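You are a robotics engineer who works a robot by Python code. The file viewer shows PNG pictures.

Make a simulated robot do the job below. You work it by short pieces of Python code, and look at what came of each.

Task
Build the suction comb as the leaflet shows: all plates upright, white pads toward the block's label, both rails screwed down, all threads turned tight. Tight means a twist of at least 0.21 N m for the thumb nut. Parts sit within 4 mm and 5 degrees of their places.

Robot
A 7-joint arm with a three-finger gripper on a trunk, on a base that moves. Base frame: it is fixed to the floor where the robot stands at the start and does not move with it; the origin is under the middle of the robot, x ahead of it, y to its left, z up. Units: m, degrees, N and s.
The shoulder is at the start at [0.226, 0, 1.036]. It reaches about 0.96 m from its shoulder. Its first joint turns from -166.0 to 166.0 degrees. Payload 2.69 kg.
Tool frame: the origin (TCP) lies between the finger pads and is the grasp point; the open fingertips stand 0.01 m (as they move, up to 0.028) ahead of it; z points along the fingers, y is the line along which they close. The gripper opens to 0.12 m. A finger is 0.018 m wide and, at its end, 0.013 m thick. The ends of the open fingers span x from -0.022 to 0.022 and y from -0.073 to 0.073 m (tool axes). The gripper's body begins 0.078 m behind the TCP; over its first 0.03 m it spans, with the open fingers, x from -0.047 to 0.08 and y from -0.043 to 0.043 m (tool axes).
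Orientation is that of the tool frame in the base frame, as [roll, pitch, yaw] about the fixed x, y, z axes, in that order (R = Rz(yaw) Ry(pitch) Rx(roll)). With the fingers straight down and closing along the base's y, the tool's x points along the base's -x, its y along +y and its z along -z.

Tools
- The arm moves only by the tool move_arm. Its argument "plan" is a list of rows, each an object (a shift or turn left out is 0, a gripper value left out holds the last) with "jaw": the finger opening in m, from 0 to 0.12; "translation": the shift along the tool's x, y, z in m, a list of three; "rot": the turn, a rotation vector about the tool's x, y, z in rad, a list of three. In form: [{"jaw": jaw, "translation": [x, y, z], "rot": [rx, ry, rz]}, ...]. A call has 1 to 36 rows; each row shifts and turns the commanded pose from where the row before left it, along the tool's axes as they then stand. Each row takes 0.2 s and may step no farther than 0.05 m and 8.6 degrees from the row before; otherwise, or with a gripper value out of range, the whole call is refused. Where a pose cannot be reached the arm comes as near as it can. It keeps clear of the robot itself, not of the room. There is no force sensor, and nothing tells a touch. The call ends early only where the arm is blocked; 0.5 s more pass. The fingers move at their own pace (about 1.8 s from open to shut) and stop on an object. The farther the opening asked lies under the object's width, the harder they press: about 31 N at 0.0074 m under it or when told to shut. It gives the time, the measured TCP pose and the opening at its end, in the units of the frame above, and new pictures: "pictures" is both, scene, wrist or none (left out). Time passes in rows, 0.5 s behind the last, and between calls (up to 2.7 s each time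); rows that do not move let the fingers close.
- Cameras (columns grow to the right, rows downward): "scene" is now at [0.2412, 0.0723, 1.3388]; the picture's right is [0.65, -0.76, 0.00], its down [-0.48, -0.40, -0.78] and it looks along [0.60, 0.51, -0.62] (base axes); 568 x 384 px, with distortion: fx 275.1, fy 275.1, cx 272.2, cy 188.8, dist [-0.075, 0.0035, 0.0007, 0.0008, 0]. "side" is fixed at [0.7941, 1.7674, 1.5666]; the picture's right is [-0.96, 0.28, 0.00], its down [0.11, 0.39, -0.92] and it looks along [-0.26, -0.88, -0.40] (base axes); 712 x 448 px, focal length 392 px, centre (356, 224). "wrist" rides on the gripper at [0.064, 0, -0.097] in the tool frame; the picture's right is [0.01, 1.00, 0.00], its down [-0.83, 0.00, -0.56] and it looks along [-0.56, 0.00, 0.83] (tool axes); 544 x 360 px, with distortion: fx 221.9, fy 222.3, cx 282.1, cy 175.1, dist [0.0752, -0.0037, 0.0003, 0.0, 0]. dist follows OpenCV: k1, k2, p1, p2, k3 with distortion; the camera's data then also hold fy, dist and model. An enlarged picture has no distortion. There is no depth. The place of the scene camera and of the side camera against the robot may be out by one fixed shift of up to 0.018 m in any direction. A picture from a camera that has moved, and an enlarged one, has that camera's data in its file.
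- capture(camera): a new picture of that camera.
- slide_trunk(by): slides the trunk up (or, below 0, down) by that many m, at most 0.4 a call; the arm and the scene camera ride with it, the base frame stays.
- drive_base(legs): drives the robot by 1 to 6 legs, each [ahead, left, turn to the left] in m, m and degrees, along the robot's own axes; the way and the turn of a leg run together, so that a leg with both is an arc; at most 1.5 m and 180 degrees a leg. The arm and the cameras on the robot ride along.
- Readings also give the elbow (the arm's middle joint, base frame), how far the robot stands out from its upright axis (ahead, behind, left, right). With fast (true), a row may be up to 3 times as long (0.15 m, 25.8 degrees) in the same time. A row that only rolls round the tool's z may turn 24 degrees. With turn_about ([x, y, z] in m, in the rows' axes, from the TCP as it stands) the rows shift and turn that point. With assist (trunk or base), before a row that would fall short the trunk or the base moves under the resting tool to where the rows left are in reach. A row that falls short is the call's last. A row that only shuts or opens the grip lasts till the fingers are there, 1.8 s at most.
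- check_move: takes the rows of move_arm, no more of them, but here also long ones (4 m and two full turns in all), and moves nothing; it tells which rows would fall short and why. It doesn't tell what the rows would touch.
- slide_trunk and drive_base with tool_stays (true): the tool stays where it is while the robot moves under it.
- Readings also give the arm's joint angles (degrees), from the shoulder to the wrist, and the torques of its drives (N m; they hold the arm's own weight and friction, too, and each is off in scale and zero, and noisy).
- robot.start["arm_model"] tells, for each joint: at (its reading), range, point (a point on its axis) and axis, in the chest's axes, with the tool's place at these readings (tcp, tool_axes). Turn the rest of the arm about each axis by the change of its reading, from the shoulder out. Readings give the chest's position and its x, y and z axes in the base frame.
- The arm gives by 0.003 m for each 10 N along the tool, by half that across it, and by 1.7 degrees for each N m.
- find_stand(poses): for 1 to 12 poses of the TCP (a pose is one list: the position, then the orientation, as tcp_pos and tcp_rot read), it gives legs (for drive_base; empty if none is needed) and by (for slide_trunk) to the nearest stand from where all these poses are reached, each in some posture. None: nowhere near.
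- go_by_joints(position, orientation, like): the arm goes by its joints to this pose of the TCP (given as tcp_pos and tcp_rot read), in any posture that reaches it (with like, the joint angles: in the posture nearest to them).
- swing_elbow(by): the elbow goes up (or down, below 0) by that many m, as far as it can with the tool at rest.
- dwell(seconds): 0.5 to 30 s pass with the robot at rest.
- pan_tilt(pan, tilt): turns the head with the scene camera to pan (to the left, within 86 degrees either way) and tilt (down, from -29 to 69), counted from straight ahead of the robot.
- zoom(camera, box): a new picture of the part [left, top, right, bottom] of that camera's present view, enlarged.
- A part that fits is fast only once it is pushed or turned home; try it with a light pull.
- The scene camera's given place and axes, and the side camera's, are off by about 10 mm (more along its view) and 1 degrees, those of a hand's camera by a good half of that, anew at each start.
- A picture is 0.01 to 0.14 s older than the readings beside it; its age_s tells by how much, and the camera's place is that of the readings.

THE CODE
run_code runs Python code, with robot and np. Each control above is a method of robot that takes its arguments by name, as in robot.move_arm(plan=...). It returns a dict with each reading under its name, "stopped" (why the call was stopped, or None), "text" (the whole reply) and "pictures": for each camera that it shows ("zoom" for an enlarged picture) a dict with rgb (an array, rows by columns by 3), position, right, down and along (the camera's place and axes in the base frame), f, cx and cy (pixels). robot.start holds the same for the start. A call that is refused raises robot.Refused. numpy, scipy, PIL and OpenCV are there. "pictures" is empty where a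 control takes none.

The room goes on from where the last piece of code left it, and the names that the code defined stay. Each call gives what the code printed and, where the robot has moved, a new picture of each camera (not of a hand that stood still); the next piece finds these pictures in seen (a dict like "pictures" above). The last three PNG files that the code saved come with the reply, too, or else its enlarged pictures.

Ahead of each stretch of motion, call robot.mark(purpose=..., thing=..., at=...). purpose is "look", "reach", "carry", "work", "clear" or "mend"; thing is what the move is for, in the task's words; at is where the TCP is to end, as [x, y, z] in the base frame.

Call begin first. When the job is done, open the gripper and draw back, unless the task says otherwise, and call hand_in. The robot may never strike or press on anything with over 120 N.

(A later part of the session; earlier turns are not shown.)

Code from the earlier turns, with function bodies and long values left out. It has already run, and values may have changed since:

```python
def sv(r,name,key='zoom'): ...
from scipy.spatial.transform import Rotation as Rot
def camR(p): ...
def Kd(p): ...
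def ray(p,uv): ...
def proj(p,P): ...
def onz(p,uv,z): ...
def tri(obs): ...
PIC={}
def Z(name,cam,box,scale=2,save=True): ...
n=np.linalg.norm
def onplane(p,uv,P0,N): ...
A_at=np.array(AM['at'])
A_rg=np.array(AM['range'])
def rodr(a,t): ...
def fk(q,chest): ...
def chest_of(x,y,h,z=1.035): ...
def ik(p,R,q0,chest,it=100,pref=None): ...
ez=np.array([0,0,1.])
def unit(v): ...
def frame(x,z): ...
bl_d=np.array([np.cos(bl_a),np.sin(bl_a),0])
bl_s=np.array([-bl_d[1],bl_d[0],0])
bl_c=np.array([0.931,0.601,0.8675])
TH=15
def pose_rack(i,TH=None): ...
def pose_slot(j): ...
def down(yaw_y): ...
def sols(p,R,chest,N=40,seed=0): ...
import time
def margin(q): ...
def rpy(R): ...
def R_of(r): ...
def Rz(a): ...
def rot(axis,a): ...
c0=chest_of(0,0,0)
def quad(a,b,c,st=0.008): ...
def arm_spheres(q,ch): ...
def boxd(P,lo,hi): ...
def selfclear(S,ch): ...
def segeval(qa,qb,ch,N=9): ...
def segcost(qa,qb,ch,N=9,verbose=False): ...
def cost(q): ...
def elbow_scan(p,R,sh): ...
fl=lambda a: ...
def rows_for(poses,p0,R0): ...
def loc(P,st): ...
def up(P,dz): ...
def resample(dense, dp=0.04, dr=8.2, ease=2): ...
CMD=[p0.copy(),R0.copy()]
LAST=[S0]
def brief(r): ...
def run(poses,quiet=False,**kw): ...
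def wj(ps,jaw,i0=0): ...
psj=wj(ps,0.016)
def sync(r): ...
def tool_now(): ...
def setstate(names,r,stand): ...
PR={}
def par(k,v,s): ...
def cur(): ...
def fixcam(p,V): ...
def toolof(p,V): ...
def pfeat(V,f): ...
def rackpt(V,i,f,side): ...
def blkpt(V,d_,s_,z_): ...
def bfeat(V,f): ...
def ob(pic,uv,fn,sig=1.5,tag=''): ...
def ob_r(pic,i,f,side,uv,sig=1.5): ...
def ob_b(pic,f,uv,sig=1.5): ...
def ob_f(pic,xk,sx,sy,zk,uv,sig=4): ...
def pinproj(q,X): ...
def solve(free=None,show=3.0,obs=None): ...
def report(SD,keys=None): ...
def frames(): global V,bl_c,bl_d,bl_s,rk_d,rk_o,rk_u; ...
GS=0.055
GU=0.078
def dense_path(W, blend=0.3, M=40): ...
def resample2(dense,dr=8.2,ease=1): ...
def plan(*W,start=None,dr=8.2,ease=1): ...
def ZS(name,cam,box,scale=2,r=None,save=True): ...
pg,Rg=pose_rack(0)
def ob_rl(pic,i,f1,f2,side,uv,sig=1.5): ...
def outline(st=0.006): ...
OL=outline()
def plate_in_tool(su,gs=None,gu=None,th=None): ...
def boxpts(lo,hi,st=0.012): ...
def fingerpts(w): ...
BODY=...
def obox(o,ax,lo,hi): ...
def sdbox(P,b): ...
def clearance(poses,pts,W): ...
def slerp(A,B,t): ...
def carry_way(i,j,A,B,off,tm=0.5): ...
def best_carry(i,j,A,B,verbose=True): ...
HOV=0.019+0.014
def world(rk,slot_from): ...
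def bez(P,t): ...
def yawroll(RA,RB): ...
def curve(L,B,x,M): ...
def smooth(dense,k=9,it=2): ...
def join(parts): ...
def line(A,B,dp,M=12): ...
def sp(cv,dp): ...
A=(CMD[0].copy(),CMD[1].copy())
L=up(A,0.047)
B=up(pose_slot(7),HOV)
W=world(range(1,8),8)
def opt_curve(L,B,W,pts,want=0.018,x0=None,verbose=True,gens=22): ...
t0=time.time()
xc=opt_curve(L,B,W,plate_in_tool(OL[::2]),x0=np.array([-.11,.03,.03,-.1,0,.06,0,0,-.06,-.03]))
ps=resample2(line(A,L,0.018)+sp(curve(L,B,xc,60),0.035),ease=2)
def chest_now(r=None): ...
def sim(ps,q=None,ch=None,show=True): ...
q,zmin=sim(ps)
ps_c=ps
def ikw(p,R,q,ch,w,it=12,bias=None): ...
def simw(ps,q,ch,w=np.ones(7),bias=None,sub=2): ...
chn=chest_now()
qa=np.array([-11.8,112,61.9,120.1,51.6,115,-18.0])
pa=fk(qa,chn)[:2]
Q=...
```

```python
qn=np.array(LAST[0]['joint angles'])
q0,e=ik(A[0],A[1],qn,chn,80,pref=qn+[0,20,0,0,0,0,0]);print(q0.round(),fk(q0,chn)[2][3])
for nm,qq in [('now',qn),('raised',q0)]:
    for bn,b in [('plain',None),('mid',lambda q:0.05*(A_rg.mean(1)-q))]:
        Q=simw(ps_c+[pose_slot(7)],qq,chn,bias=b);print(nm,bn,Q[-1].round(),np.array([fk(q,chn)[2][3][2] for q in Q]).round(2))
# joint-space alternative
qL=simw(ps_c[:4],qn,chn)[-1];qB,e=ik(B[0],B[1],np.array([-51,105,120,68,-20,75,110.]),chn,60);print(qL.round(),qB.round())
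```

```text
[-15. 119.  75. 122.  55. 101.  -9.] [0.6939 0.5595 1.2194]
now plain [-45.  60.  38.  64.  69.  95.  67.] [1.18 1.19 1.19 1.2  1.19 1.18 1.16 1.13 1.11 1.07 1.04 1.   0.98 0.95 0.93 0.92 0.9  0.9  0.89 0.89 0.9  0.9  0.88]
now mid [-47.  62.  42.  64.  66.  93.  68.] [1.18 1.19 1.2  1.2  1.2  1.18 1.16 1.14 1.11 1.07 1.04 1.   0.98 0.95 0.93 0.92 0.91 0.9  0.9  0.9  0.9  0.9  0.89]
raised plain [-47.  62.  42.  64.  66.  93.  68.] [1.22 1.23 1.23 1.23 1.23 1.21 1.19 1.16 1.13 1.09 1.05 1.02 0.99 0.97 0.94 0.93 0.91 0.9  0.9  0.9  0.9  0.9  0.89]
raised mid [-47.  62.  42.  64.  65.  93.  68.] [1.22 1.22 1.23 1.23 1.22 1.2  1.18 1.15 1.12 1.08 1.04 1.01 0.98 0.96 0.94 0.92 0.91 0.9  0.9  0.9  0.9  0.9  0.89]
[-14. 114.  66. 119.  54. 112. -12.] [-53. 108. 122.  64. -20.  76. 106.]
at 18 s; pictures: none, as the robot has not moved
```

```python
def test(x,A_,B_,qq,lift=0.047):
    L_=up(A_,lift);cv=line(A_,L_,.02,3)+curve(L_,B_,x,20);Q=simw(cv,qq,chn,sub=1);return Q[-1].round(),np.array([fk(q,chn)[2][3][2] for q in Q[::2]]).round(2)
for roll in [(0,0),(.14,.07),(-.07,-.14)]:
  for oz in (0.03,0.15,0.25):
    x=xc.copy();x[6:8]=roll;x[2]=oz;x[5]=oz*0.7+0.04
    print(roll,oz,*test(x,A,B,q0))
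for i,j in [(7,6),(4,3),(1,0)]:
    A_=pose_rack(i);B_=up(pose_slot(j),HOV);qq,e=ik(*A_,q0,chn,60,pref=q0+[0,20,0,0,0,0,0])
    for roll in [(0,0),(.14,.07)]:
        x=np.array([0,0,.05,0,0,.05,*roll,0,0]);print(i,j,roll,*test(x,A_,B_,qq))
for t in np.linspace(0,1,11):
    q=qL*(1-t)+qB*t;f=fk(q,chn);print(f[0].round(3),rpy(f[1]).round(),clearance([f[:2]],plate_in_tool(OL),W))
```

```text
(0, 0) 0.03 [-47.  64.  41.  64.  64.  93.  65.] [1.22 1.24 1.22 1.16 1.1  1.04 1.   0.96 0.94 0.92 0.9  0.9 ]
(0, 0) 0.15 [-45.  63.  36.  64.  68.  96.  64.] [1.22 1.24 1.23 1.18 1.13 1.09 1.04 1.01 0.97 0.94 0.91 0.9 ]
(0, 0) 0.25 [-46.  64.  39.  64.  66.  94.  64.] [1.22 1.24 1.23 1.2  1.17 1.14 1.11 1.07 1.02 0.97 0.93 0.9 ]
(0.14, 0.07) 0.03 [-47.  65.  42.  64.  63.  93.  65.] [1.22 1.24 1.2  1.07 0.96 0.9  0.87 0.85 0.85 0.86 0.88 0.91]
(0.14, 0.07) 0.15 [-45.  63.  38.  64.  67.  95.  64.] [1.22 1.24 1.21 1.1  1.01 0.95 0.92 0.9  0.89 0.88 0.89 0.9 ]
(0.14, 0.07) 0.25 [-44.  63.  35.  64.  69.  96.  64.] [1.22 1.24 1.21 1.12 1.05 1.   0.97 0.94 0.92 0.9  0.89 0.9 ]
(-0.07, -0.14) 0.03 [-49.  66.  46.  64.  60.  91.  66.] [1.22 1.24 1.23 1.21 1.18 1.16 1.13 1.1  1.07 1.02 0.97 0.91]
(-0.07, -0.14) 0.15 [-51.  69.  52.  64.  55.  88.  68.] [1.22 1.24 1.24 1.22 1.23 1.23 1.21 1.18 1.13 1.08 1.   0.93]
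(-0.07, -0.14) 0.25 [-53.  72.  58.  64.  49.  86.  70.] [1.22 1.24 1.24 1.26 1.26 1.26 1.26 1.23 1.19 1.12 1.04 0.94]
7 6 (0, 0) [-58.  71.  63.  72.  46.  82.  69.] [1.2  1.22 1.22 1.21 1.19 1.17 1.13 1.09 1.05 1.01 0.97 0.94]
7 6 (0.14, 0.07) [-58.  71.  61.  72.  47.  83.  68.] [1.2  1.22 1.21 1.16 1.1  1.04 1.   0.97 0.95 0.94 0.93 0.93]
4 3 (0, 0) [-68.  63.  61.  91.  51.  81.  60.] [1.23 1.24 1.24 1.22 1.19 1.15 1.11 1.07 1.02 0.97 0.93 0.89]
4 3 (0.14, 0.07) [-67.  63.  60.  91.  52.  81.  59.] [1.23 1.24 1.22 1.16 1.08 1.02 0.97 0.93 0.91 0.9  0.89 0.89]
1 0 (0, 0) [-73.  52.  55. 106.  58.  85.  49.] [1.24 1.25 1.24 1.21 1.17 1.12 1.07 1.02 0.96 0.91 0.87 0.83]
1 0 (0.14, 0.07) [-73.  52.  54. 106.  59.  86.  49.] [1.24 1.25 1.22 1.13 1.04 0.97 0.91 0.87 0.85 0.84 0.83 0.83]
[0.72  0.268 1.035] [-180.   15.  -80.] {'rack': (0.0109, 0), 'rplates': (0.0309, 0), 'rtabs': (0.0328, 0), 'table': (0.0528, 0)}
[0.729 0.279 1.023] [166.  12. -84.] {'rack': (0.0043, 0), 'rtabs': (0.0249, 0), 'rplates': (0.0273, 0), 'table': (0.0418, 0)}
[0.744 0.288 1.016] [154.   4. -85.] {'rtabs': (0.0043, 0), 'rack': (0.0077, 0), 'rplates': (0.016, 0), 'table': (0.0373, 0)}
[0.766 0.3   1.012] [145.  -6. -82.] {'rtabs': (-0.0049, 0), 'rplates': (0.0024, 0), 'rack': (0.004, 0), 'table': (0.0379, 0)}
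[0.795 0.318 1.01 ] [139. -18. -77.] {'rplates': (-0.0092, 0), 'rack': (-0.0077, 0), 'rtabs': (-0.0075, 0), 'table': (0.0418, 0)}
[0.832 0.344 1.007] [134. -30. -69.] {'rplates': (-0.0313, 0), 'rack': (-0.0066, 0), 'rtabs': (-0.0034, 0), 'table': (0.047, 0)}
[0.872 0.384 1.004] [132. -41. -60.] {'rplates': (-0.0588, 0), 'rack': (-0.0021, 0), 'rtabs': (0.0113, 0), 'table': (0.0516, 0)}
[0.911 0.438 0.998] [133. -52. -50.] {'rplates': (-0.0416, 0), 'rack': (0.0003, 0), 'rtabs': (0.0108, 0), 'block': (0.0515, 0)}
[0.945 0.508 0.991] [137. -62. -43.] {'rplates': (0.0067, 0), 'rtabs': (0.0152, 0), 'pin-1-1': (0.0227, 0), 'rack': (0.0281, 0)}
[0.968 0.593 0.982] [150. -70. -43.] {'stud-1': (-0.002, 0), 'block': (0.0204, 0), 'table': (0.05, 0), 'pin-1-1': (0.0734, 0)}
[0.974 0.689 0.973] [-180.  -75.  -59.] {'block': (0.014, 0), 'pin-11': (0.0204, 0), 'pin11': (0.0204, 0), 'table': (0.045, 0)}
at 18 s; pictures: none, as the robot has not moved
```

```python
def swing(q,ch,dz):
    p_,R_,pts_,_=fk(q,ch);z0=pts_[3][2];q=q.copy()
    for k in range(400):
        pp_,RR_,pts_,axs=fk(q,ch);J=np.vstack([np.cross(axs,pp_-pts_).T,0.3*axs.T]);N=np.linalg.svd(J)[2][-1]
        g=np.r_[np.cross(axs[:3],pts_[3]-pts_[:3])[:,2],np.zeros(4)]@N
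        if abs(g)<0.005:break
        q2=q+np.sign(g)*np.sign(dz)*N*2.0
        if (q2>A_rg[:,1]+.01).any() or (q2<A_rg[:,0]-.01).any():break
        q,e=ikw(p_,R_,q2,ch,np.ones(7),3)
        if abs(fk(q,ch)[2][3][2]-z0)>=abs(dz):break
    return q
Q=simw(ps_c,qn,chn)
for k in range(8,16):
    qs_=swing(Q[k],chn,0.4);Q2=simw(ps_c[k+1:]+[pose_slot(7)],qs_,chn);print(k,fk(Q[k],chn)[2][3].round(2),'->',qs_.round(),fk(qs_,chn)[2][3].round(2),'end',Q2[-1].round(),fk(Q2[-1],chn)[2][3].round(2))
```

```text
8 [0.58 0.72 1.11] -> [-68. 123.  56. 130.  44.  90.  24.] [0.46 0.69 1.25] end [-55.  72.  67.  64.  44.  82.  75.] [0.53 0.74 0.94]
9 [0.55 0.74 1.07] -> [-77. 124.  59. 129.  42.  85.  35.] [0.41 0.69 1.25] end [-57.  76.  74.  64.  37.  80.  79.] [0.53 0.74 0.96]
10 [0.53 0.75 1.04] -> [-82. 123.  63. 125.  39.  80.  45.] [0.38 0.7  1.25] end [-58.  79.  78.  64.  32.  78.  81.] [0.52 0.75 0.98]
11 [0.52 0.75 1.  ] -> [-85. 124.  69. 121.  34.  75.  54.] [0.37 0.69 1.25] end [-58.  82.  84.  64.  25.  77.  84.] [0.52 0.75 0.99]
12 [0.51 0.75 0.98] -> [-85. 124.  76. 116.  28.  72.  62.] [0.37 0.7  1.24] end [-58.  85.  88.  64.  20.  75.  87.] [0.52 0.75 1.01]
13 [0.51 0.74 0.95] -> [-83. 124.  83. 111.  22.  69.  71.] [0.38 0.7  1.24] end [-58.  88.  93.  64.  15.  75.  90.] [0.52 0.75 1.02]
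14 [0.52 0.74 0.93] -> [-79. 123.  90. 105.  14.  67.  78.] [0.4  0.71 1.23] end [-58.  91.  98.  64.   9.  74.  93.] [0.52 0.75 1.04]
15 [0.52 0.73 0.92] -> [-75. 123.  99.  99.   5.  67.  87.] [0.42 0.71 1.23] end [-57.  95. 105.  64.   1.  74.  97.] [0.53 0.75 1.06]
at 18 s; pictures: none, as the robot has not moved
```

```python
robot.mark(purpose='carry',thing='first plate',at=fl(pose_slot(7)[0]))
r=run(ps_c[:13])
print(Q[12].round(),fk(Q[12],chn)[2][3])
```

```text
t 21.4 stop None tcp [0.7695, 0.5354, 1.0351] [179.9, -28.5, -70.2] w 0.0034 err mm [ 0.  -0.7 -2. ] deg [0.25 0.18 0.26]
  q [-69.5, 90.8, 56.6, 116.0, 54.7, 96.6, 34.9] elbow [0.4485, 0.7654, 1.0558] tq [0.11, 14.55, -7.93, -1.95, -0.58, -0.64, 0.04] chest [0.3304, 0.3681, 1.0329]
[-58.  76.  44. 116.  64. 112.  26.] [0.5121 0.7493 0.9764]
at 21 s; pictures: scene, wrist, side
```

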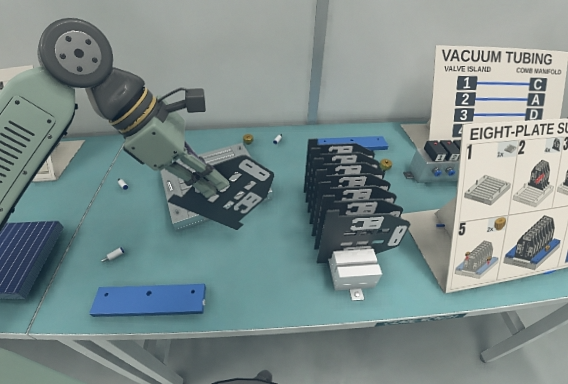

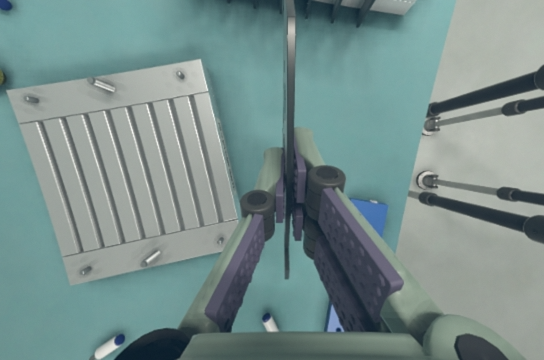

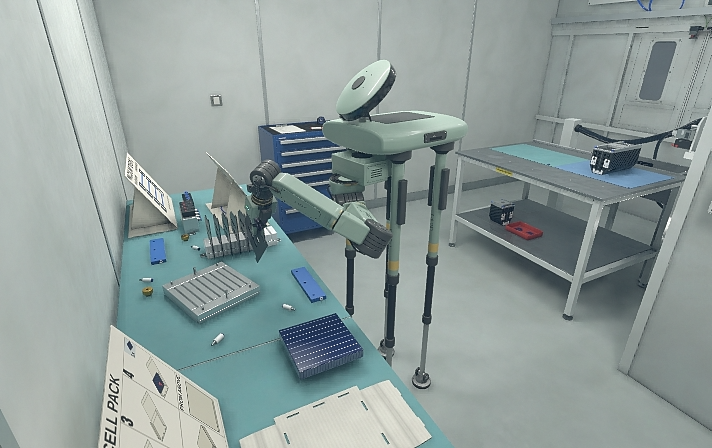

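```python
q_mid=np.array(r['joint angles'])
ZS('w4','wrist',[0,50,255,295],2.5);ZS('h4','scene',[155,135,290,240],2.5);ZS('s4','side',[225,195,295,270],2)
```

```text
at 21 s; pictures: w4.png, h4.png, s4.png
```

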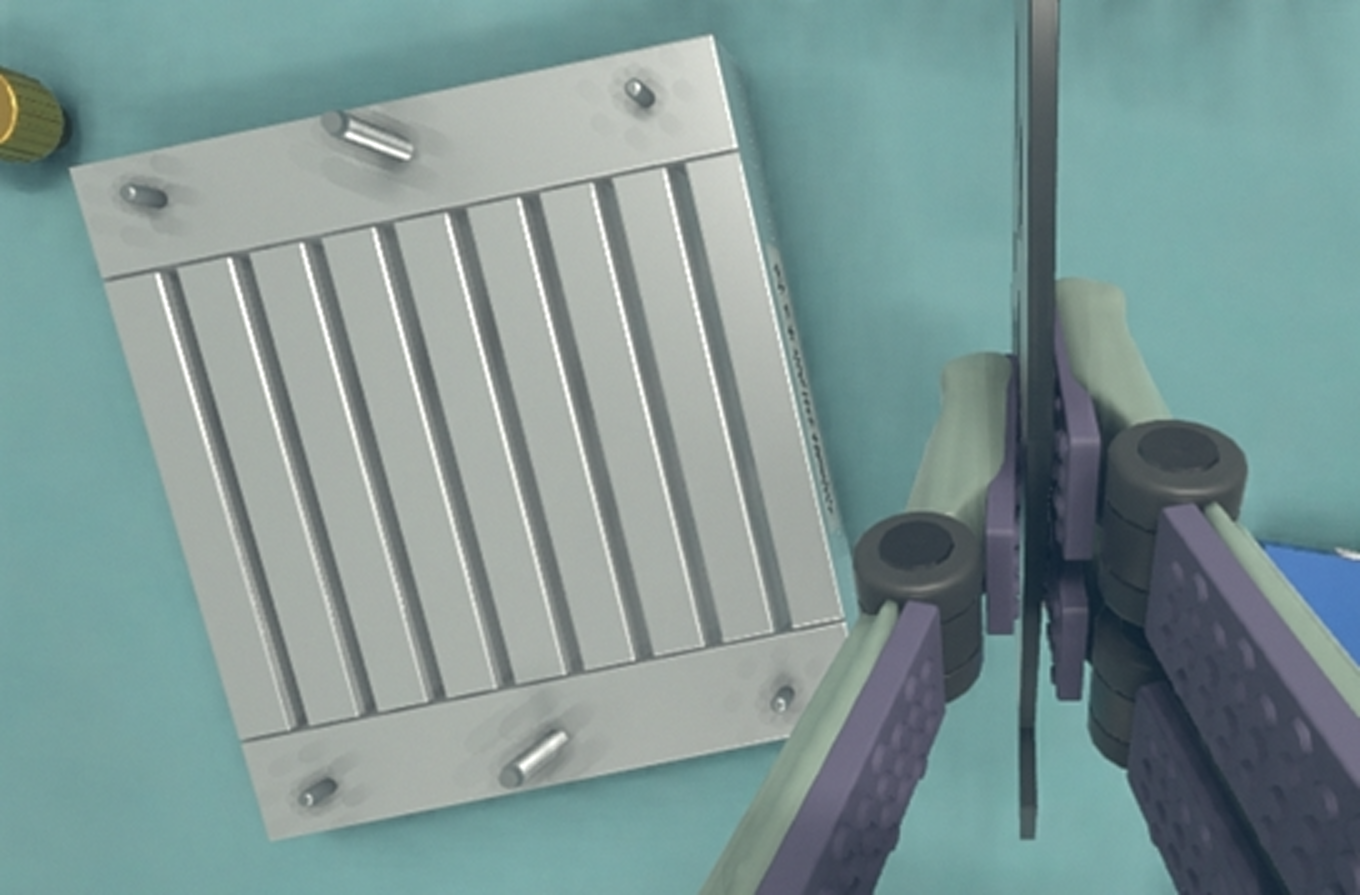

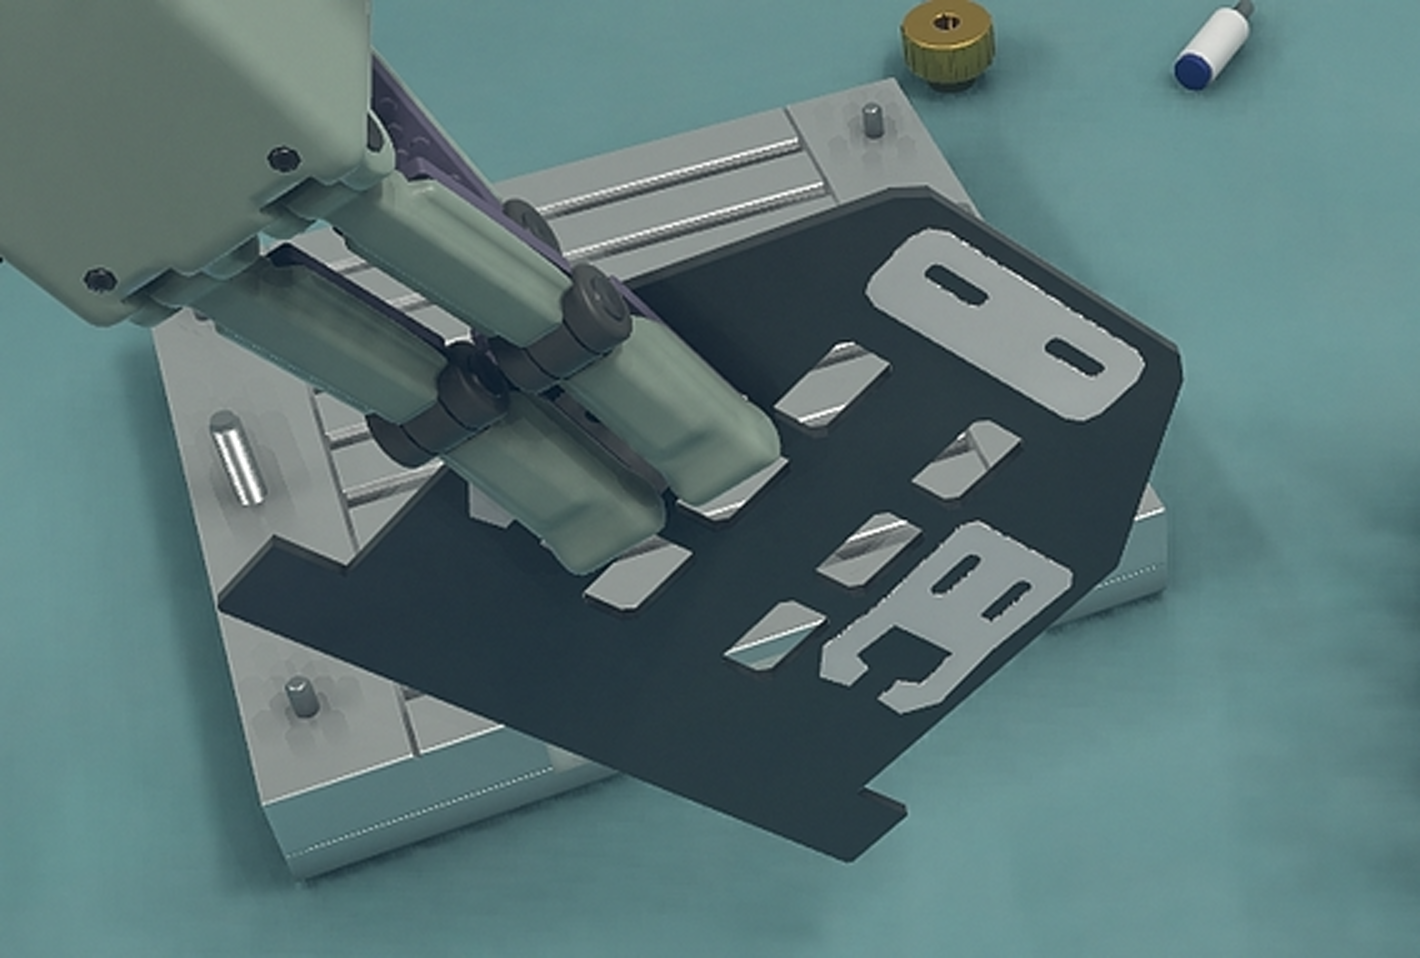

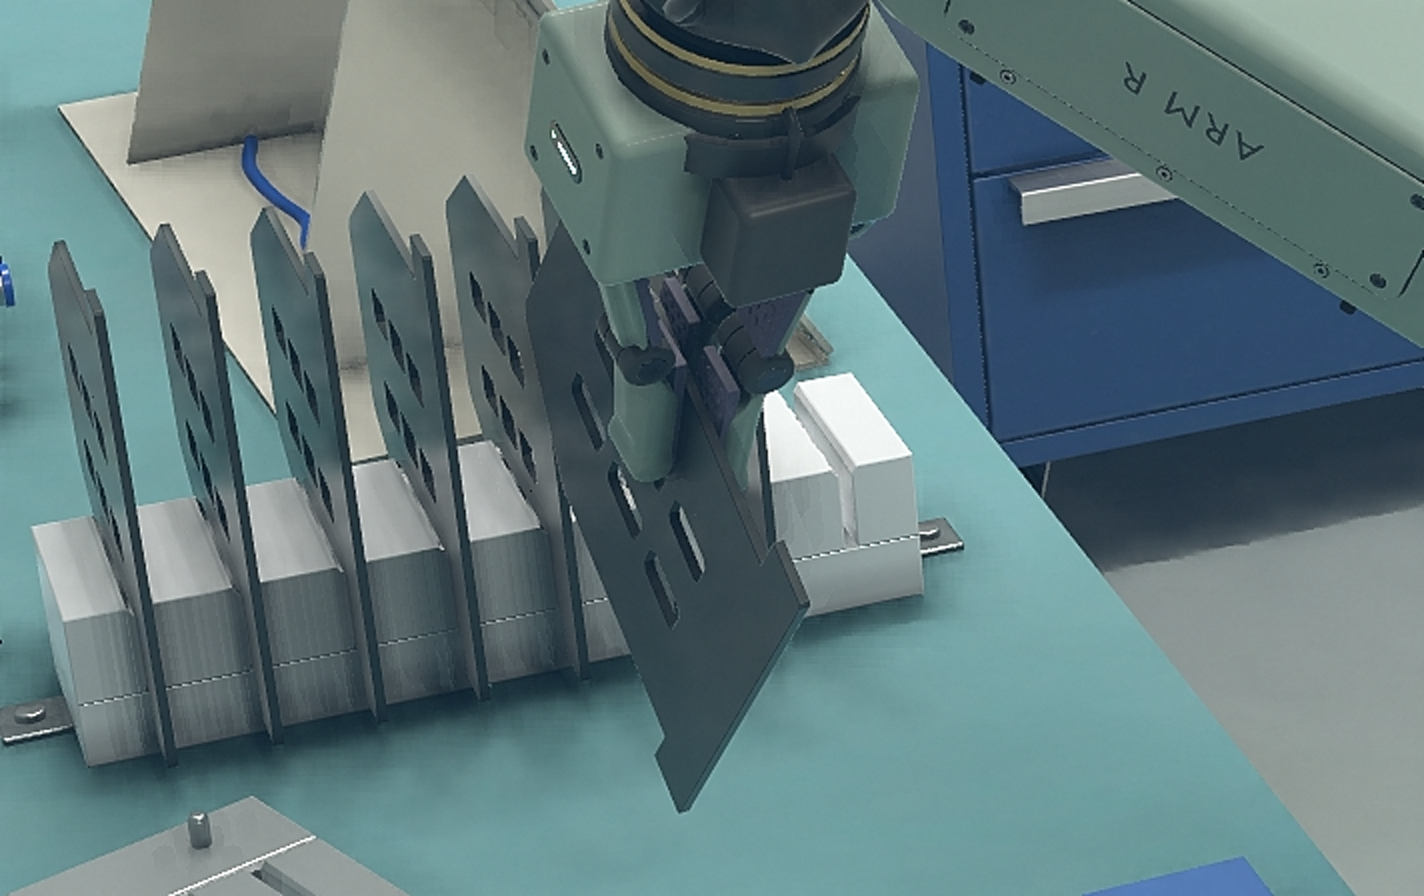

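```python
def newhand(k): par('hand%d'%k,[0]*6,np.array([.003,.0005,.003,.01,.02,.01]))
def handT(V,k):
    h=V['hand%d'%k];t=np.radians(TH)
    # plate axes in the tool frame: s, u, t(back = -y)
    M=Rot.from_rotvec(h[3:]).as_matrix()@np.array([[-np.sin(t),0,-np.cos(t)],[np.cos(t),0,-np.sin(t)],[0,-1,0]]).T
    return h[:3]-M@np.array([GS,GU,0]),M
def handpt(V,p,k,f,side):
    s,u=pfeat(V,f);o,M=handT(V,k);t,R=toolof(p,V);return t+R@(o+M@np.array([s,u,side*V['th']/2]))
def ob_h(pic,k,f,side,uv,sig=1.5): ob(pic,uv,lambda V,p:handpt(V,p,k,f,side),sig,'h%d%s%d'%(k,f,side))
def ob_hl(pic,k,f1,f2,side,uv,sig=1.5): ob(pic,uv,lambda V,p:(handpt(V,p,k,f1,side),handpt(V,p,k,f2,side)),sig,'hL%d%s%d'%(k,f1,side))
par('sl',0.079,0.003);par('bp',0.024,0.0001)
def ob_s(pic,j,sg,uv,sig=2): ob(pic,uv,lambda V,p:blkpt(V,V['bp']*(j-3.5),sg*V['sl'],0),sig,'slot%d'%j)
newhand(0)
for f,uv in {'cFR':(713,35),'cBR':(69,168),'cBL':(270,841),'pFR':(635,88),'pBR':(130,193),'pBL':(308,797),'pFL':(779,702),'sR':(334,124),'sL':(511,776)}.items(): ob_b('w4',f,uv,1.5 if f[0]=='c' else 2)
for j,uv in zip(range(7,-1,-1),[(165,270),(237,255),(310,240),(382,225),(455,210),(528,194),(602,179),(675,164)]): ob_s('w4',j,-1,uv,2.5)
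for j,uv in zip(range(7,-1,-1),[(296,730),(365,716),(434,702),(503,689),(573,675),(642,661),(712,647),(781,633)]): ob_s('w4',j,1,uv,2.5)
for f,a,b in [('to',(1020,838),(1035,838)),('ti',(1020,806),(1036,806)),('tc',(1019,727),(1035,727))]: ob_h('w4',0,f,1,a);ob_h('w4',0,f,-1,b)
for a,b in [((1030,10),(1059,10)),((1028,250),(1056,250))]: ob_hl('w4',0,'sh','tip',1,a);ob_hl('w4',0,'sh','tip',-1,b)
for f,uv in {'to':(219,609),'ti':(274,541),'tc':(347,571),'tip':(929,197),'-tip':(1176,354),'-sh':(1118,566),'-tc':(862,792),'-ti':(907,812),'-to':(850,863)}.items(): ob_h('h4',0,f,-1,uv,2)
for f,uv in {'cFL':(263,803),'bFL':(301,882),'cBR':(893,79),'cFR':(1165,508),'bFR':(1165,589),'pFL':(299,684),'pBR':(872,108),'sL':(222,420)}.items(): ob_b('h4',f,uv,2)
for f,sd_,uv in [('to',1,(803,604)),('to',-1,(809,603)),('ti',1,(778,542)),('-to',1,(682,812)),('-ti',1,(655,755)),('tc',1,(760,563))]: ob_h('s4',0,f,sd_,uv,2)
SD=solve();report(SD,[k for k in PR if not k.startswith('pl')]);frames()
def limbias(g,m):
    def b(q): return g*(np.maximum(0,m-(q-A_rg[:,0]))-np.maximum(0,m-(A_rg[:,1]-q)))
    return b
for m in (15,25,40):
  for g in (0.1,0.3):
    b=limbias(g,m);Q=simw(ps_c[:13],qn,chn,bias=b);Q2=simw(plan((pg+ez*0.055,Rg,0.015,0.008),(pg,Rg,0.015),start=pa),qa,chn,bias=b);Q3=simw(psj,A_at,c0,bias=b)
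    print(m,g,Q[-1].round(),Q2[-1].round(),Q3[25].round(),Q3[-1][1].round())
print(q_mid)
```

```text
rms 0.92
  out h_blk bFL [243. 705.] [-3.7  3.8]
  out s_blk bBR [169. 521.] [ 0.6 -5.2]
  out w1 r0sh1 [608. 305.] [4.8 0.5]
  out w1 r0sh-1 [628. 305.] [5.2 0.8]
  out w_fing0 ffx2ztip [553.  90.] [12.3  0.3]
  out h1b ffx0zrear [622. 120.] [11.1  5.3]
  out h1b ffx0ztip [462. 358.] [ -0.8 -17.7]
scene_t [-0.2 -0.1 -7.1] +- [4.9 4.8 4.8]
scene_r [ 1.3 -3.  20.2] +- [1.1 1.3 1.2]
side_t [-7.1 -1.4  8.6] +- [5.1 5.1 5.5]
side_r [-2.3  6.9  0.3] +- [1.4 1.7 1.3]
wrist_t [-4.4 -7.9 -2.9] +- [0.2 0.5 0.8]
wrist_r [-5.5  8.   7.3] +- [1.5 1.6 1.6]
shift [ 2.  -3.8  1.9] +- [4.8 4.9 4.8]
st0 [ 1.5  1.5 -0.7 -0.2] +- [1.  1.1 0.6 0.9]
rack [708.3 337.9 931.4 177.5] +- [0.4 0.3 0.6 1.8]
rpitch [32.] +- [0.1]
blk [932.4 602.2 879.2 538.6] +- [0.5 0.6 0.6 1.5]
hb [62.3] +- [0.2]
ht [76.8] +- [0.2]
ut [19.4] +- [0.1]
us [101.] +- [0.3]
H [149.] +- [0.3]
htip [31.4] +- [0.2]
th [2.8] +- [0.1]
bw [114.3] +- [0.2]
bl [104.7] +- [0.2]
bh [31.] +- [0.3]
ss [99.8] +- [0.2]
pd [80.] +- [0.2]
ph [9.] +- [0.3]
sh [27.2] +- [0.3]
ztip [28.4] +- [0.8]
zrear [-17.6] +- [0.8]
pado [1.3] +- [0.2]
fx1 [3.9] +- [0.3]
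fx2 [21.3] +- [0.3]
fx0 [8.5] +- [0.3]
sl [78.5] +- [0.3]
bp [24.] +- [0.1]
hand0 [-3.4  0.5 -0.9 -1.2  1.1  1. ] +- [0.4 0.2 0.7 2.4 2.  2.2]
15 0.1 [-61.  79.  47. 116.  62. 109.  28.] [-12. 111.  72. 122.  59. 108. -13.] [  78.   35.  -34.   95.   22.  107. -128.] 113.0
15 0.3 [-65.  84.  52. 116.  59. 103.  31.] [-13. 114.  73. 122.  58. 106. -12.] [  81.   36.  -39.   95.   23.  108. -131.] 114.0
25 0.1 [-62.  81.  49. 116.  61. 107.  29.] [-12. 111.  72. 122.  59. 108. -13.] [  80.   35.  -36.   95.   22.  107. -129.] 113.0
25 0.3 [-69.  89.  56. 116.  56.  98.  35.] [-13. 113.  73. 122.  58. 106. -12.] [  79.   35.  -35.   95.   22.  107. -129.] 114.0
40 0.1 [-64.  82.  50. 116.  60. 105.  30.] [-12. 111.  71. 122.  59. 109. -14.] [  75.   34.  -29.   95.   20.  106. -126.] 113.0
40 0.3 [-70.  91.  57. 116.  55.  96.  36.] [-12. 112.  72. 122.  59. 107. -13.] [  71.   33.  -23.   95.   19.  105. -124.] 113.0
[-69.5  90.8  56.6 116.   54.7  96.6  34.9]
at 21 s; pictures: none, as the robot has not moved
```

```python
BI=limbias(30,0)  # placeholder
BI=limbias(0.3,30)
def slot_pose(j,k,dz=0.0,V_=None):
    V_=V_ or cur();o,M=handT(V_,k)
    Mw=np.array([bl_s,ez,bl_d]).T;ow=bl_c+bl_d*V_['bp']*(j-3.5)+ez*(dz-V_['ut'])
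    R=Mw@M.T;return ow-R@o,R
print(np.linalg.det(handT(cur(),0)[1]),np.linalg.det(np.array([bl_s,ez,bl_d])))
Bh=slot_pose(7,0,0.0194+0.008);print(Bh[0],rpy(Bh[1]),B[0])
rest=ps_c[13:]
Q=simw(rest+[pose_slot(7)],q_mid,chn,bias=BI);print(Q[-1].round(),np.array([fk(q,chn)[2][3] for q in Q]).round(2))
for dz in (0.08,0.12,0.2):
    Q=simw(rest+[pose_slot(7)],swing(q_mid,chn,dz),chn,bias=BI);print(dz,Q[-1].round(),fk(Q[-1],chn)[2][3])
Q=simw(rest+[pose_slot(7)],q_mid,chn,bias=BI)
for k in (1,2,3):
    Q2=simw(rest[k+1:]+[pose_slot(7)],swing(Q[k],chn,0.2),chn,bias=BI);print(k,Q2[-1].round(),fk(Q2[-1],chn)[2][3])
```

```text
1.0000000000000004 1.0
[0.9777 0.6913 0.9682] [179.8474 -74.9387 -58.9107] [0.9742 0.6894 0.9728]
[-53.  70.  60.  62.  50.  86.  74.] [[0.44 0.76 1.04]
 [0.45 0.76 1.02]
 [0.46 0.76 1.  ]
 [0.47 0.76 0.98]
 [0.49 0.75 0.96]
 [0.5  0.75 0.95]
 [0.52 0.74 0.94]
 [0.54 0.73 0.94]
 [0.54 0.73 0.94]
 [0.54 0.73 0.93]]
0.08 [-55.  74.  68.  62.  42.  82.  77.] [0.5352 0.7363 0.9482]
0.12 [-56.  76.  73.  62.  37.  81.  79.] [0.5314 0.7407 0.9611]
0.2 [-57.  79.  79.  62.  31.  79.  82.] [0.5281 0.7449 0.977 ]
1 [-58.  85.  89.  62.  20.  76.  87.] [0.5255 0.7496 1.0079]
2 [-58.  88.  92.  62.  16.  76.  89.] [0.5257 0.7504 1.0197]
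3 [-57.  90.  96.  62.  11.  75.  92.] [0.5268 0.7504 1.0328]
at 21 s; pictures: none, as the robot has not moved
```

```python
robot.mark(purpose='carry',thing='first plate',at=fl(slot_pose(7,0)[0]))
r=robot.swing_elbow(by=0.18);LAST[0]=r;brief(r);sync(r)
def retarget(ps,Bnew):
    dp=Bnew[0]-ps[-1][0];dR=Rot.from_matrix(Bnew[1]@ps[-1][1].T).as_rotvec();N=len(ps)
    return [(P[0]+dp*(i+1)/N,Rot.from_rotvec(dR*(i+1)/N).as_matrix()@P[1]) for i,P in enumerate(ps)]
dn=[(CMD[0],CMD[1])]+retarget(rest,Bh)
ps=resample2(sp(dn,0.035),ease=2);print(len(ps),clearance(ps,plate_in_tool(OL,GS+0.0,GU+0.0035),W))
r=run(ps)
```

```text
t 22.6 stop None tcp [0.7679, 0.5341, 1.0356] [-179.9, -28.7, -70.4] w 0.0034 err mm [-1.6 -2.  -1.5] deg [ 0.12 -0.05  0.15]
  q [-80.8, 112.5, 70.1, 116.4, 38.6, 78.1, 52.0] elbow [0.3838, 0.7316, 1.1865] tq [-0.65, 11.26, -8.17, -3.63, -0.71, -0.55, 0.1] chest [0.3308, 0.3665, 1.0362]
10 {'block': (0.0058, 9), 'pin-11': (0.019, 8), 'pin11': (0.0207, 9), 'stud-1': (0.023, 6)}
t 25.1 stop None tcp [0.9781, 0.6916, 0.9696] [-180.0, -75.0, -59.2] w 0.0034 err mm [0.4 0.3 1.4] deg [-0.03 -0.07 -0.14]
  q [-56.0, 79.5, 73.3, 62.5, 34.4, 80.4, 77.3] elbow [0.5323, 0.743, 0.9843] tq [-0.58, 21.9, -8.71, 3.22, -1.73, -0.38, 0.03] chest [0.3312, 0.3667, 1.0363]
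at 25 s; pictures: scene, wrist, side
```

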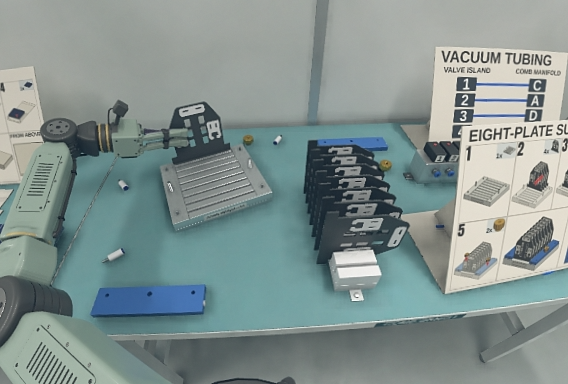

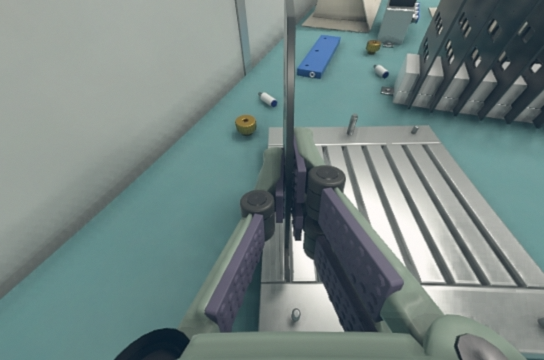

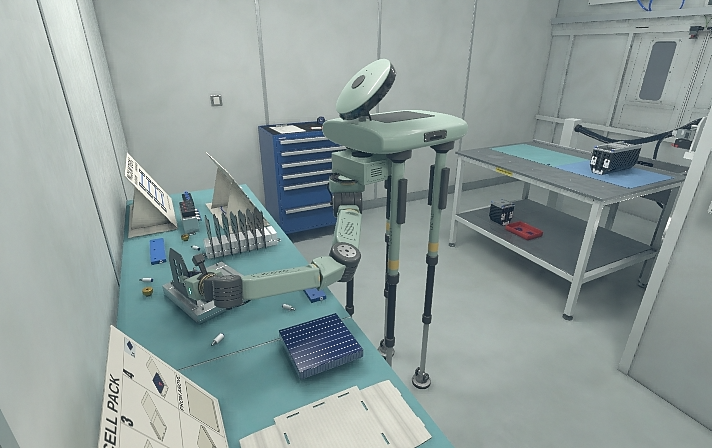

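```python
ZS('w5','wrist',[235,215,355,335],2.5);ZS('w5b','wrist',[220,100,544,340],2.5);ZS('h5','scene',[155,130,260,200],2.5)
```

```text
at 25 s; pictures: w5.png, w5b.png, h5.png
```

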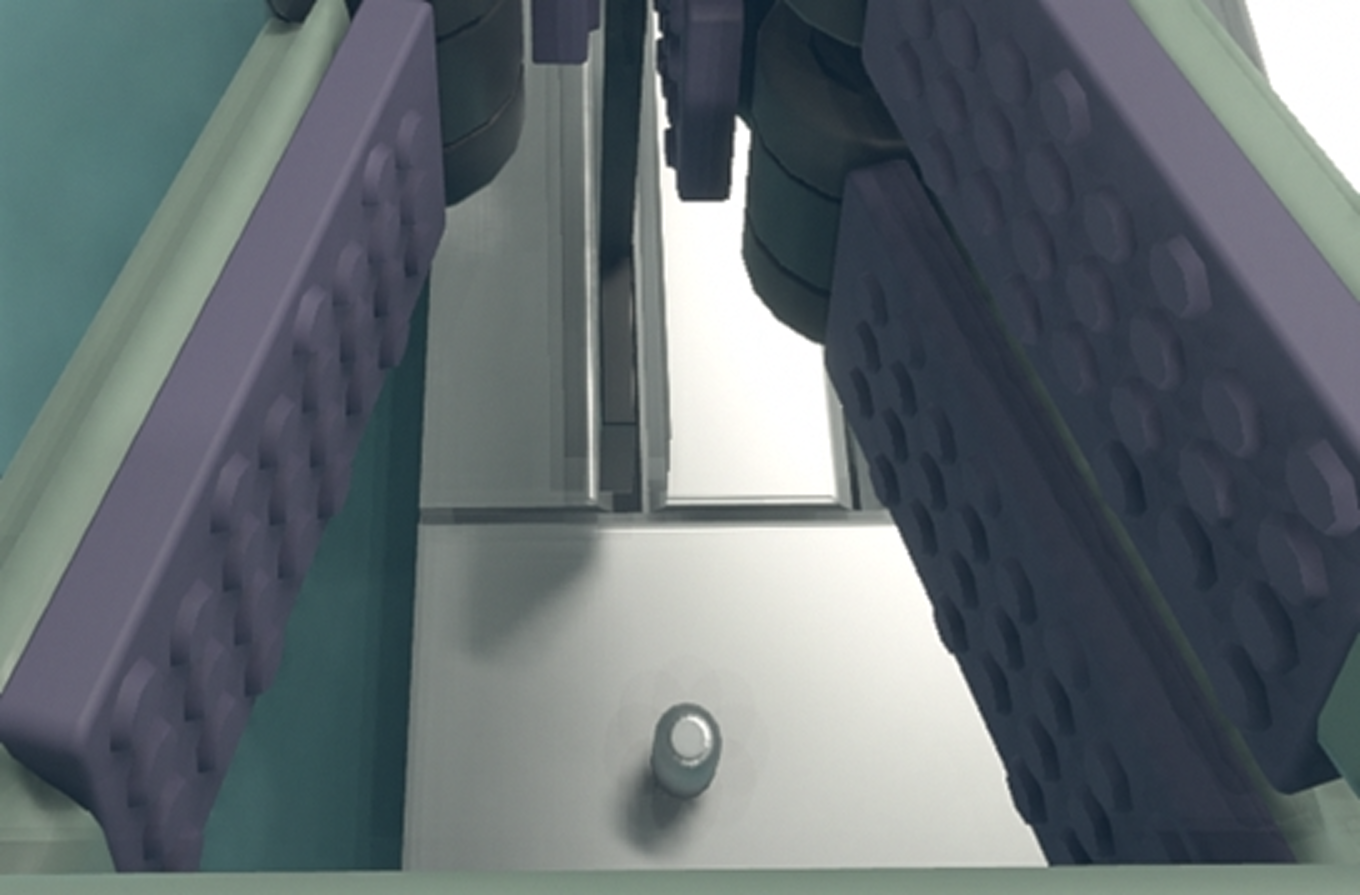

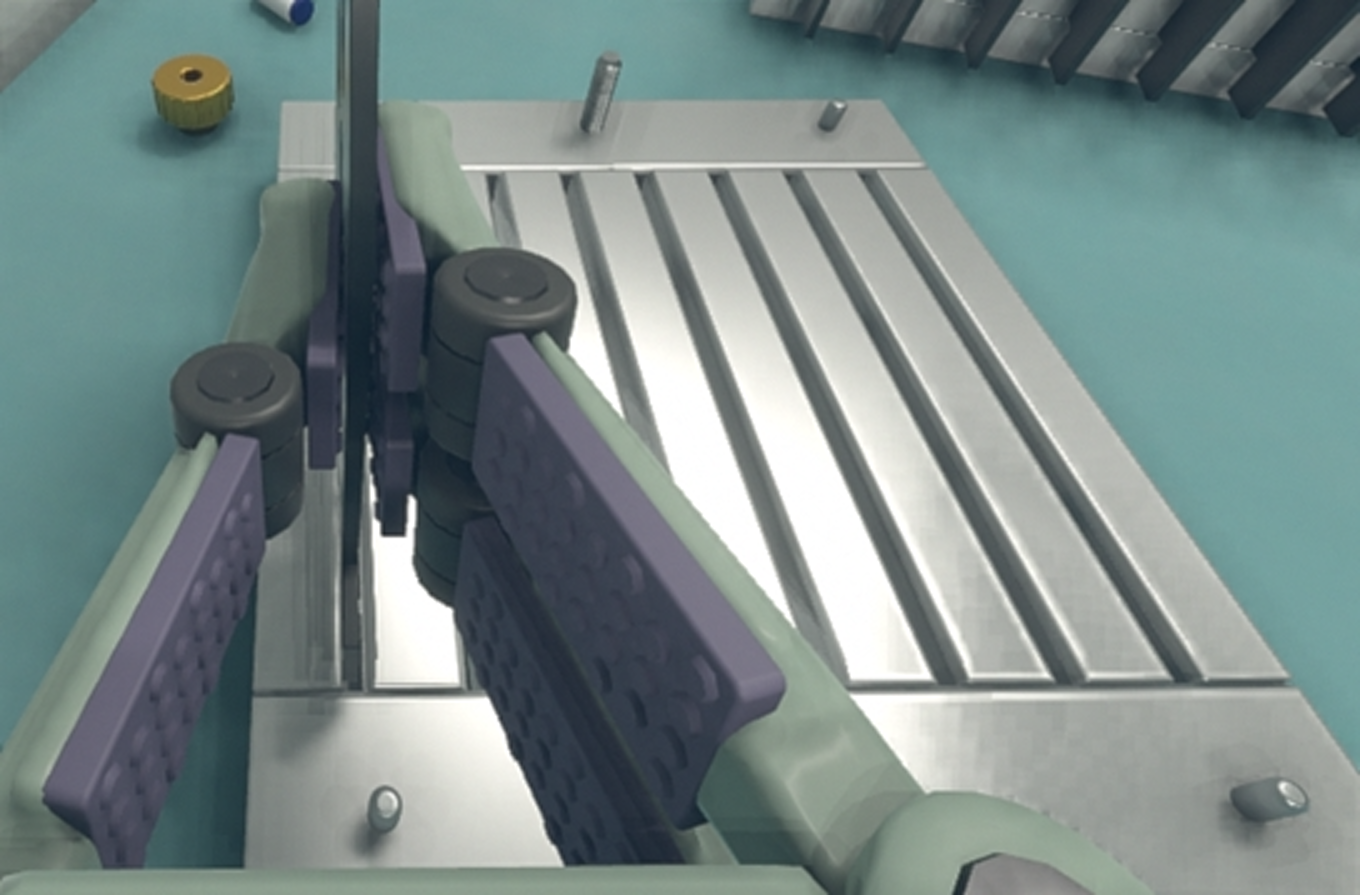

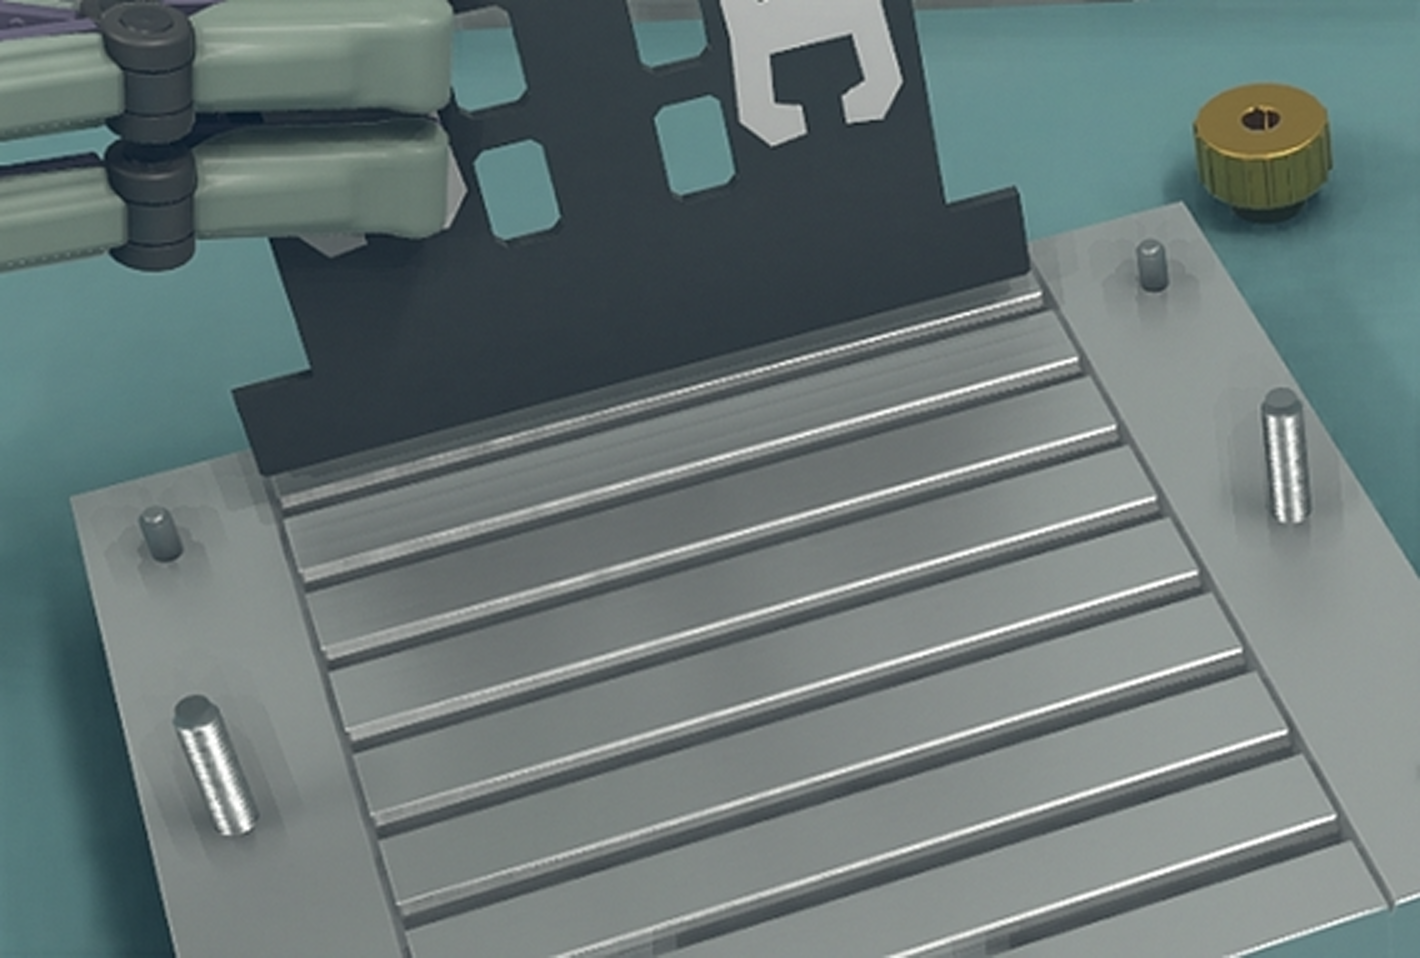

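```python
def newmom(names,k):
    par('mt%s'%k,[0]*6,np.array([.0005]*3+[.002]*3));par('mh%s'%k,[0]*3,np.array([.001]*3))
    for nm in names:PIC[nm]['mom']=k
_fix0,_tool0=fixcam,toolof
def toolof(p,V):
    t,R=_tool0(p,V)
    if 'mom' in p: m=V['mt%s'%p['mom']];return t+m[:3],Rot.from_rotvec(m[3:]).as_matrix()@R
    return t,R
def fixcam(p,V):
    q=_fix0(p,V)
    if 'mom' in p:
        if p['cam']=='wrist':
            m=V['mt%s'%p['mom']];Q=Rot.from_rotvec(m[3:]).as_matrix();t=p['tool'][0]
            q['position']=Q@(q['position']-t)+t+m[:3];q['right'],q['down'],q['along']=(Q@camR(q)).T
        elif p['cam']=='scene':
            q['right'],q['down'],q['along']=(Rot.from_rotvec(V['mh%s'%p['mom']]).as_matrix()@camR(q)).T
    return q
newmom(['w1','h1','h1b'],1);newmom(['w2','h2'],2);newmom(['w4','h4','s4'],4);newmom(['w5','w5b','h5'],5)
for f,a,b in [('to',(604,497),(634,497)),('ti',(604,423),(636,423)),('tc',(602,262),(634,262))]: ob_h('w5',0,f,1,a,2);ob_h('w5',0,f,-1,b,2)
ob_s('w5',7,1,(622,516),3);ob_s('w5',6,1,(858,516),3);ob_b('w5','pBL',(688,734),3)
for f,uv in {'cBR':(281,101),'cFR':(880,99),'sR':(609,60),'pFR':(837,105),'pBL':(385,803),'pFL':(1290,796)}.items(): ob_b('w5b',f,uv,1.5 if f[0]=='c' else 2)
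for j,uv in [(4,(571,169)),(3,(646,169)),(2,(720,168)),(1,(795,167)),(0,(869,167))]: ob_s('w5b',j,-1,uv,2.5)
for j,uv in [(0,(1191,685)),(1,(1072,686)),(2,(953,687))]: ob_s('w5b',j,1,uv,2.5)
for f,uv in {'to':(261,475),'ti':(233,394),'tc':(312,374),'-tc':(947,207),'-ti':(1018,190),'-to':(1029,271)}.items(): ob_h('h5',0,f,-1,uv,1.5)
for f,uv in {'cBL':(70,496),'cBR':(1183,201),'pBL':(153,514),'pBR':(1150,246),'sL':(196,711),'sR':(1280,400)}.items(): ob_b('h5',f,uv,2)
t0=time.time();SD=solve();report(SD,['blk','hand0','mt5','mh5','mt4','wrist_t','wrist_r','scene_t','scene_r','sl','ht','ut','rack']);frames();print(time.time()-t0)
def rel(pic,k,j):
    V=cur();p=PIC[pic];o=bl_c+bl_d*V['bp']*(j-3.5)
    for f in ['to','-to','tip','-tip']:
        X=handpt(V,p,k,f,0)-o;print(f,'d,s,z',np.round(np.array([X@bl_d,X@bl_s,X[2]])*1000,1))
rel('w5',0,7)
```

```text
rms 0.94
  out h_blk bFL [243. 705.] [-4.1  3.4]
  out s_blk bBR [169. 521.] [ 0.5 -5.5]
  out w_fing0 ffx1ztip [543. 290.] [11.6 -5. ]
  out w_fing0 ffx1ztip [547. 235.] [10.6 -6.6]
  out h1b ffx0zrear [622. 120.] [11.7  6.8]
  out w4 h0to-1 [1035.  838.] [-4.1 -2.9]
  out w4 h0ti1 [1020.  806.] [-1.5 -5. ]
  out w4 h0ti-1 [1036.  806.] [-2.2 -5.1]
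  out w4 h0tc-1 [1035.  727.] [-3.3 -3.5]
  out w5 h0ti1 [604. 423.] [4.5 4.7]
  out w5 h0ti-1 [636. 423.] [4.5 4.6]
  out w5 slot6 [858. 516.] [ 9.1 -3.7]
scene_t [ 1.1 -2.9 -7.6] +- [4.9 4.8 4.9]
scene_r [ 1.4 -4.  19.1] +- [1.  1.5 1.4]
wrist_t [-4.  -6.  -6.7] +- [0.2 0.5 0.8]
wrist_r [-0.8  4.2  8.2] +- [1.9 1.6 2. ]
rack [709.3 337.5 934.4 176.6] +- [0.5 0.4 0.7 2. ]
blk [932.9 602.4 882.3 541.4] +- [0.5 0.6 0.7 1.8]
ht [77.2] +- [0.2]
ut [19.6] +- [0.1]
sl [78.7] +- [0.2]
hand0 [-1.2  0.2 -4.1  2.4  0.7  7.6] +- [0.4 0.2 0.7 2.7 2.4 2.1]
mt4 [-0.2  0.1 -0.7 -2.5  0.8  2.1] +- [0.4 0.4 0.4 1.8 1.6 1.5]
mt5 [ 0.  -0.1 -0.5  1.8 -1.8 -1.1] +- [0.5 0.5 0.5 1.8 1.9 1.6]
mh5 [ 0.5 -0.   0.4] +- [0.7 0.6 0.7]
13.427371263504028
to d,s,z [ 0.7 79.5  8.7]
-to d,s,z [ -0.  -74.8   8.7]
tip d,s,z [ -1.1  33.9 158.2]
-tip d,s,z [ -1.4 -29.1 158.2]
at 25 s; pictures: none, as the robot has not moved
```

```python
def target_rel(pic,k,j,dz):
    # commanded pose that puts the held plate dz above its seat, from the fitted pose in this picture
    V=cur();t,R=toolof(PIC[pic],V);pd,Rd=slot_pose(j,k,dz,V)
    return CMD[0]+(pd-t),Rd@R.T@CMD[1]
sync(LAST[0])
seat=target_rel('w5',0,7,0.0);print(seat[0]-CMD[0],np.degrees(Rot.from_matrix(seat[1]@CMD[1].T).as_rotvec()))
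robot.mark(purpose='carry',thing='first plate',at=fl(seat[0]))
r=run([up(seat,0.025),up(seat,0.022),up(seat,0.018),up(seat,0.014),up(seat,0.011)])
ZS('w6','wrist',[235,215,355,335],2);ZS('h6','scene',[155,130,260,200],2)
```

```text
[ 0.0014 -0.0019 -0.0283] [-0.3012  0.5149  0.2607]
t 26.3 stop None tcp [0.9788, 0.6916, 0.9524] [175.9, -75.0, -55.2] w 0.0034 err mm [-0.7  1.9  0.1] deg [-0.28  0.38 -0.22]
  q [-55.6, 78.1, 73.9, 61.8, 34.8, 80.5, 77.8] elbow [0.5345, 0.7417, 0.9709] tq [-0.3, 21.31, -8.56, 2.22, -1.35, -0.98, 0.25] chest [0.331, 0.3665, 1.0364]
at 26 s; pictures: scene, wrist, side, w6.png, h6.png
```

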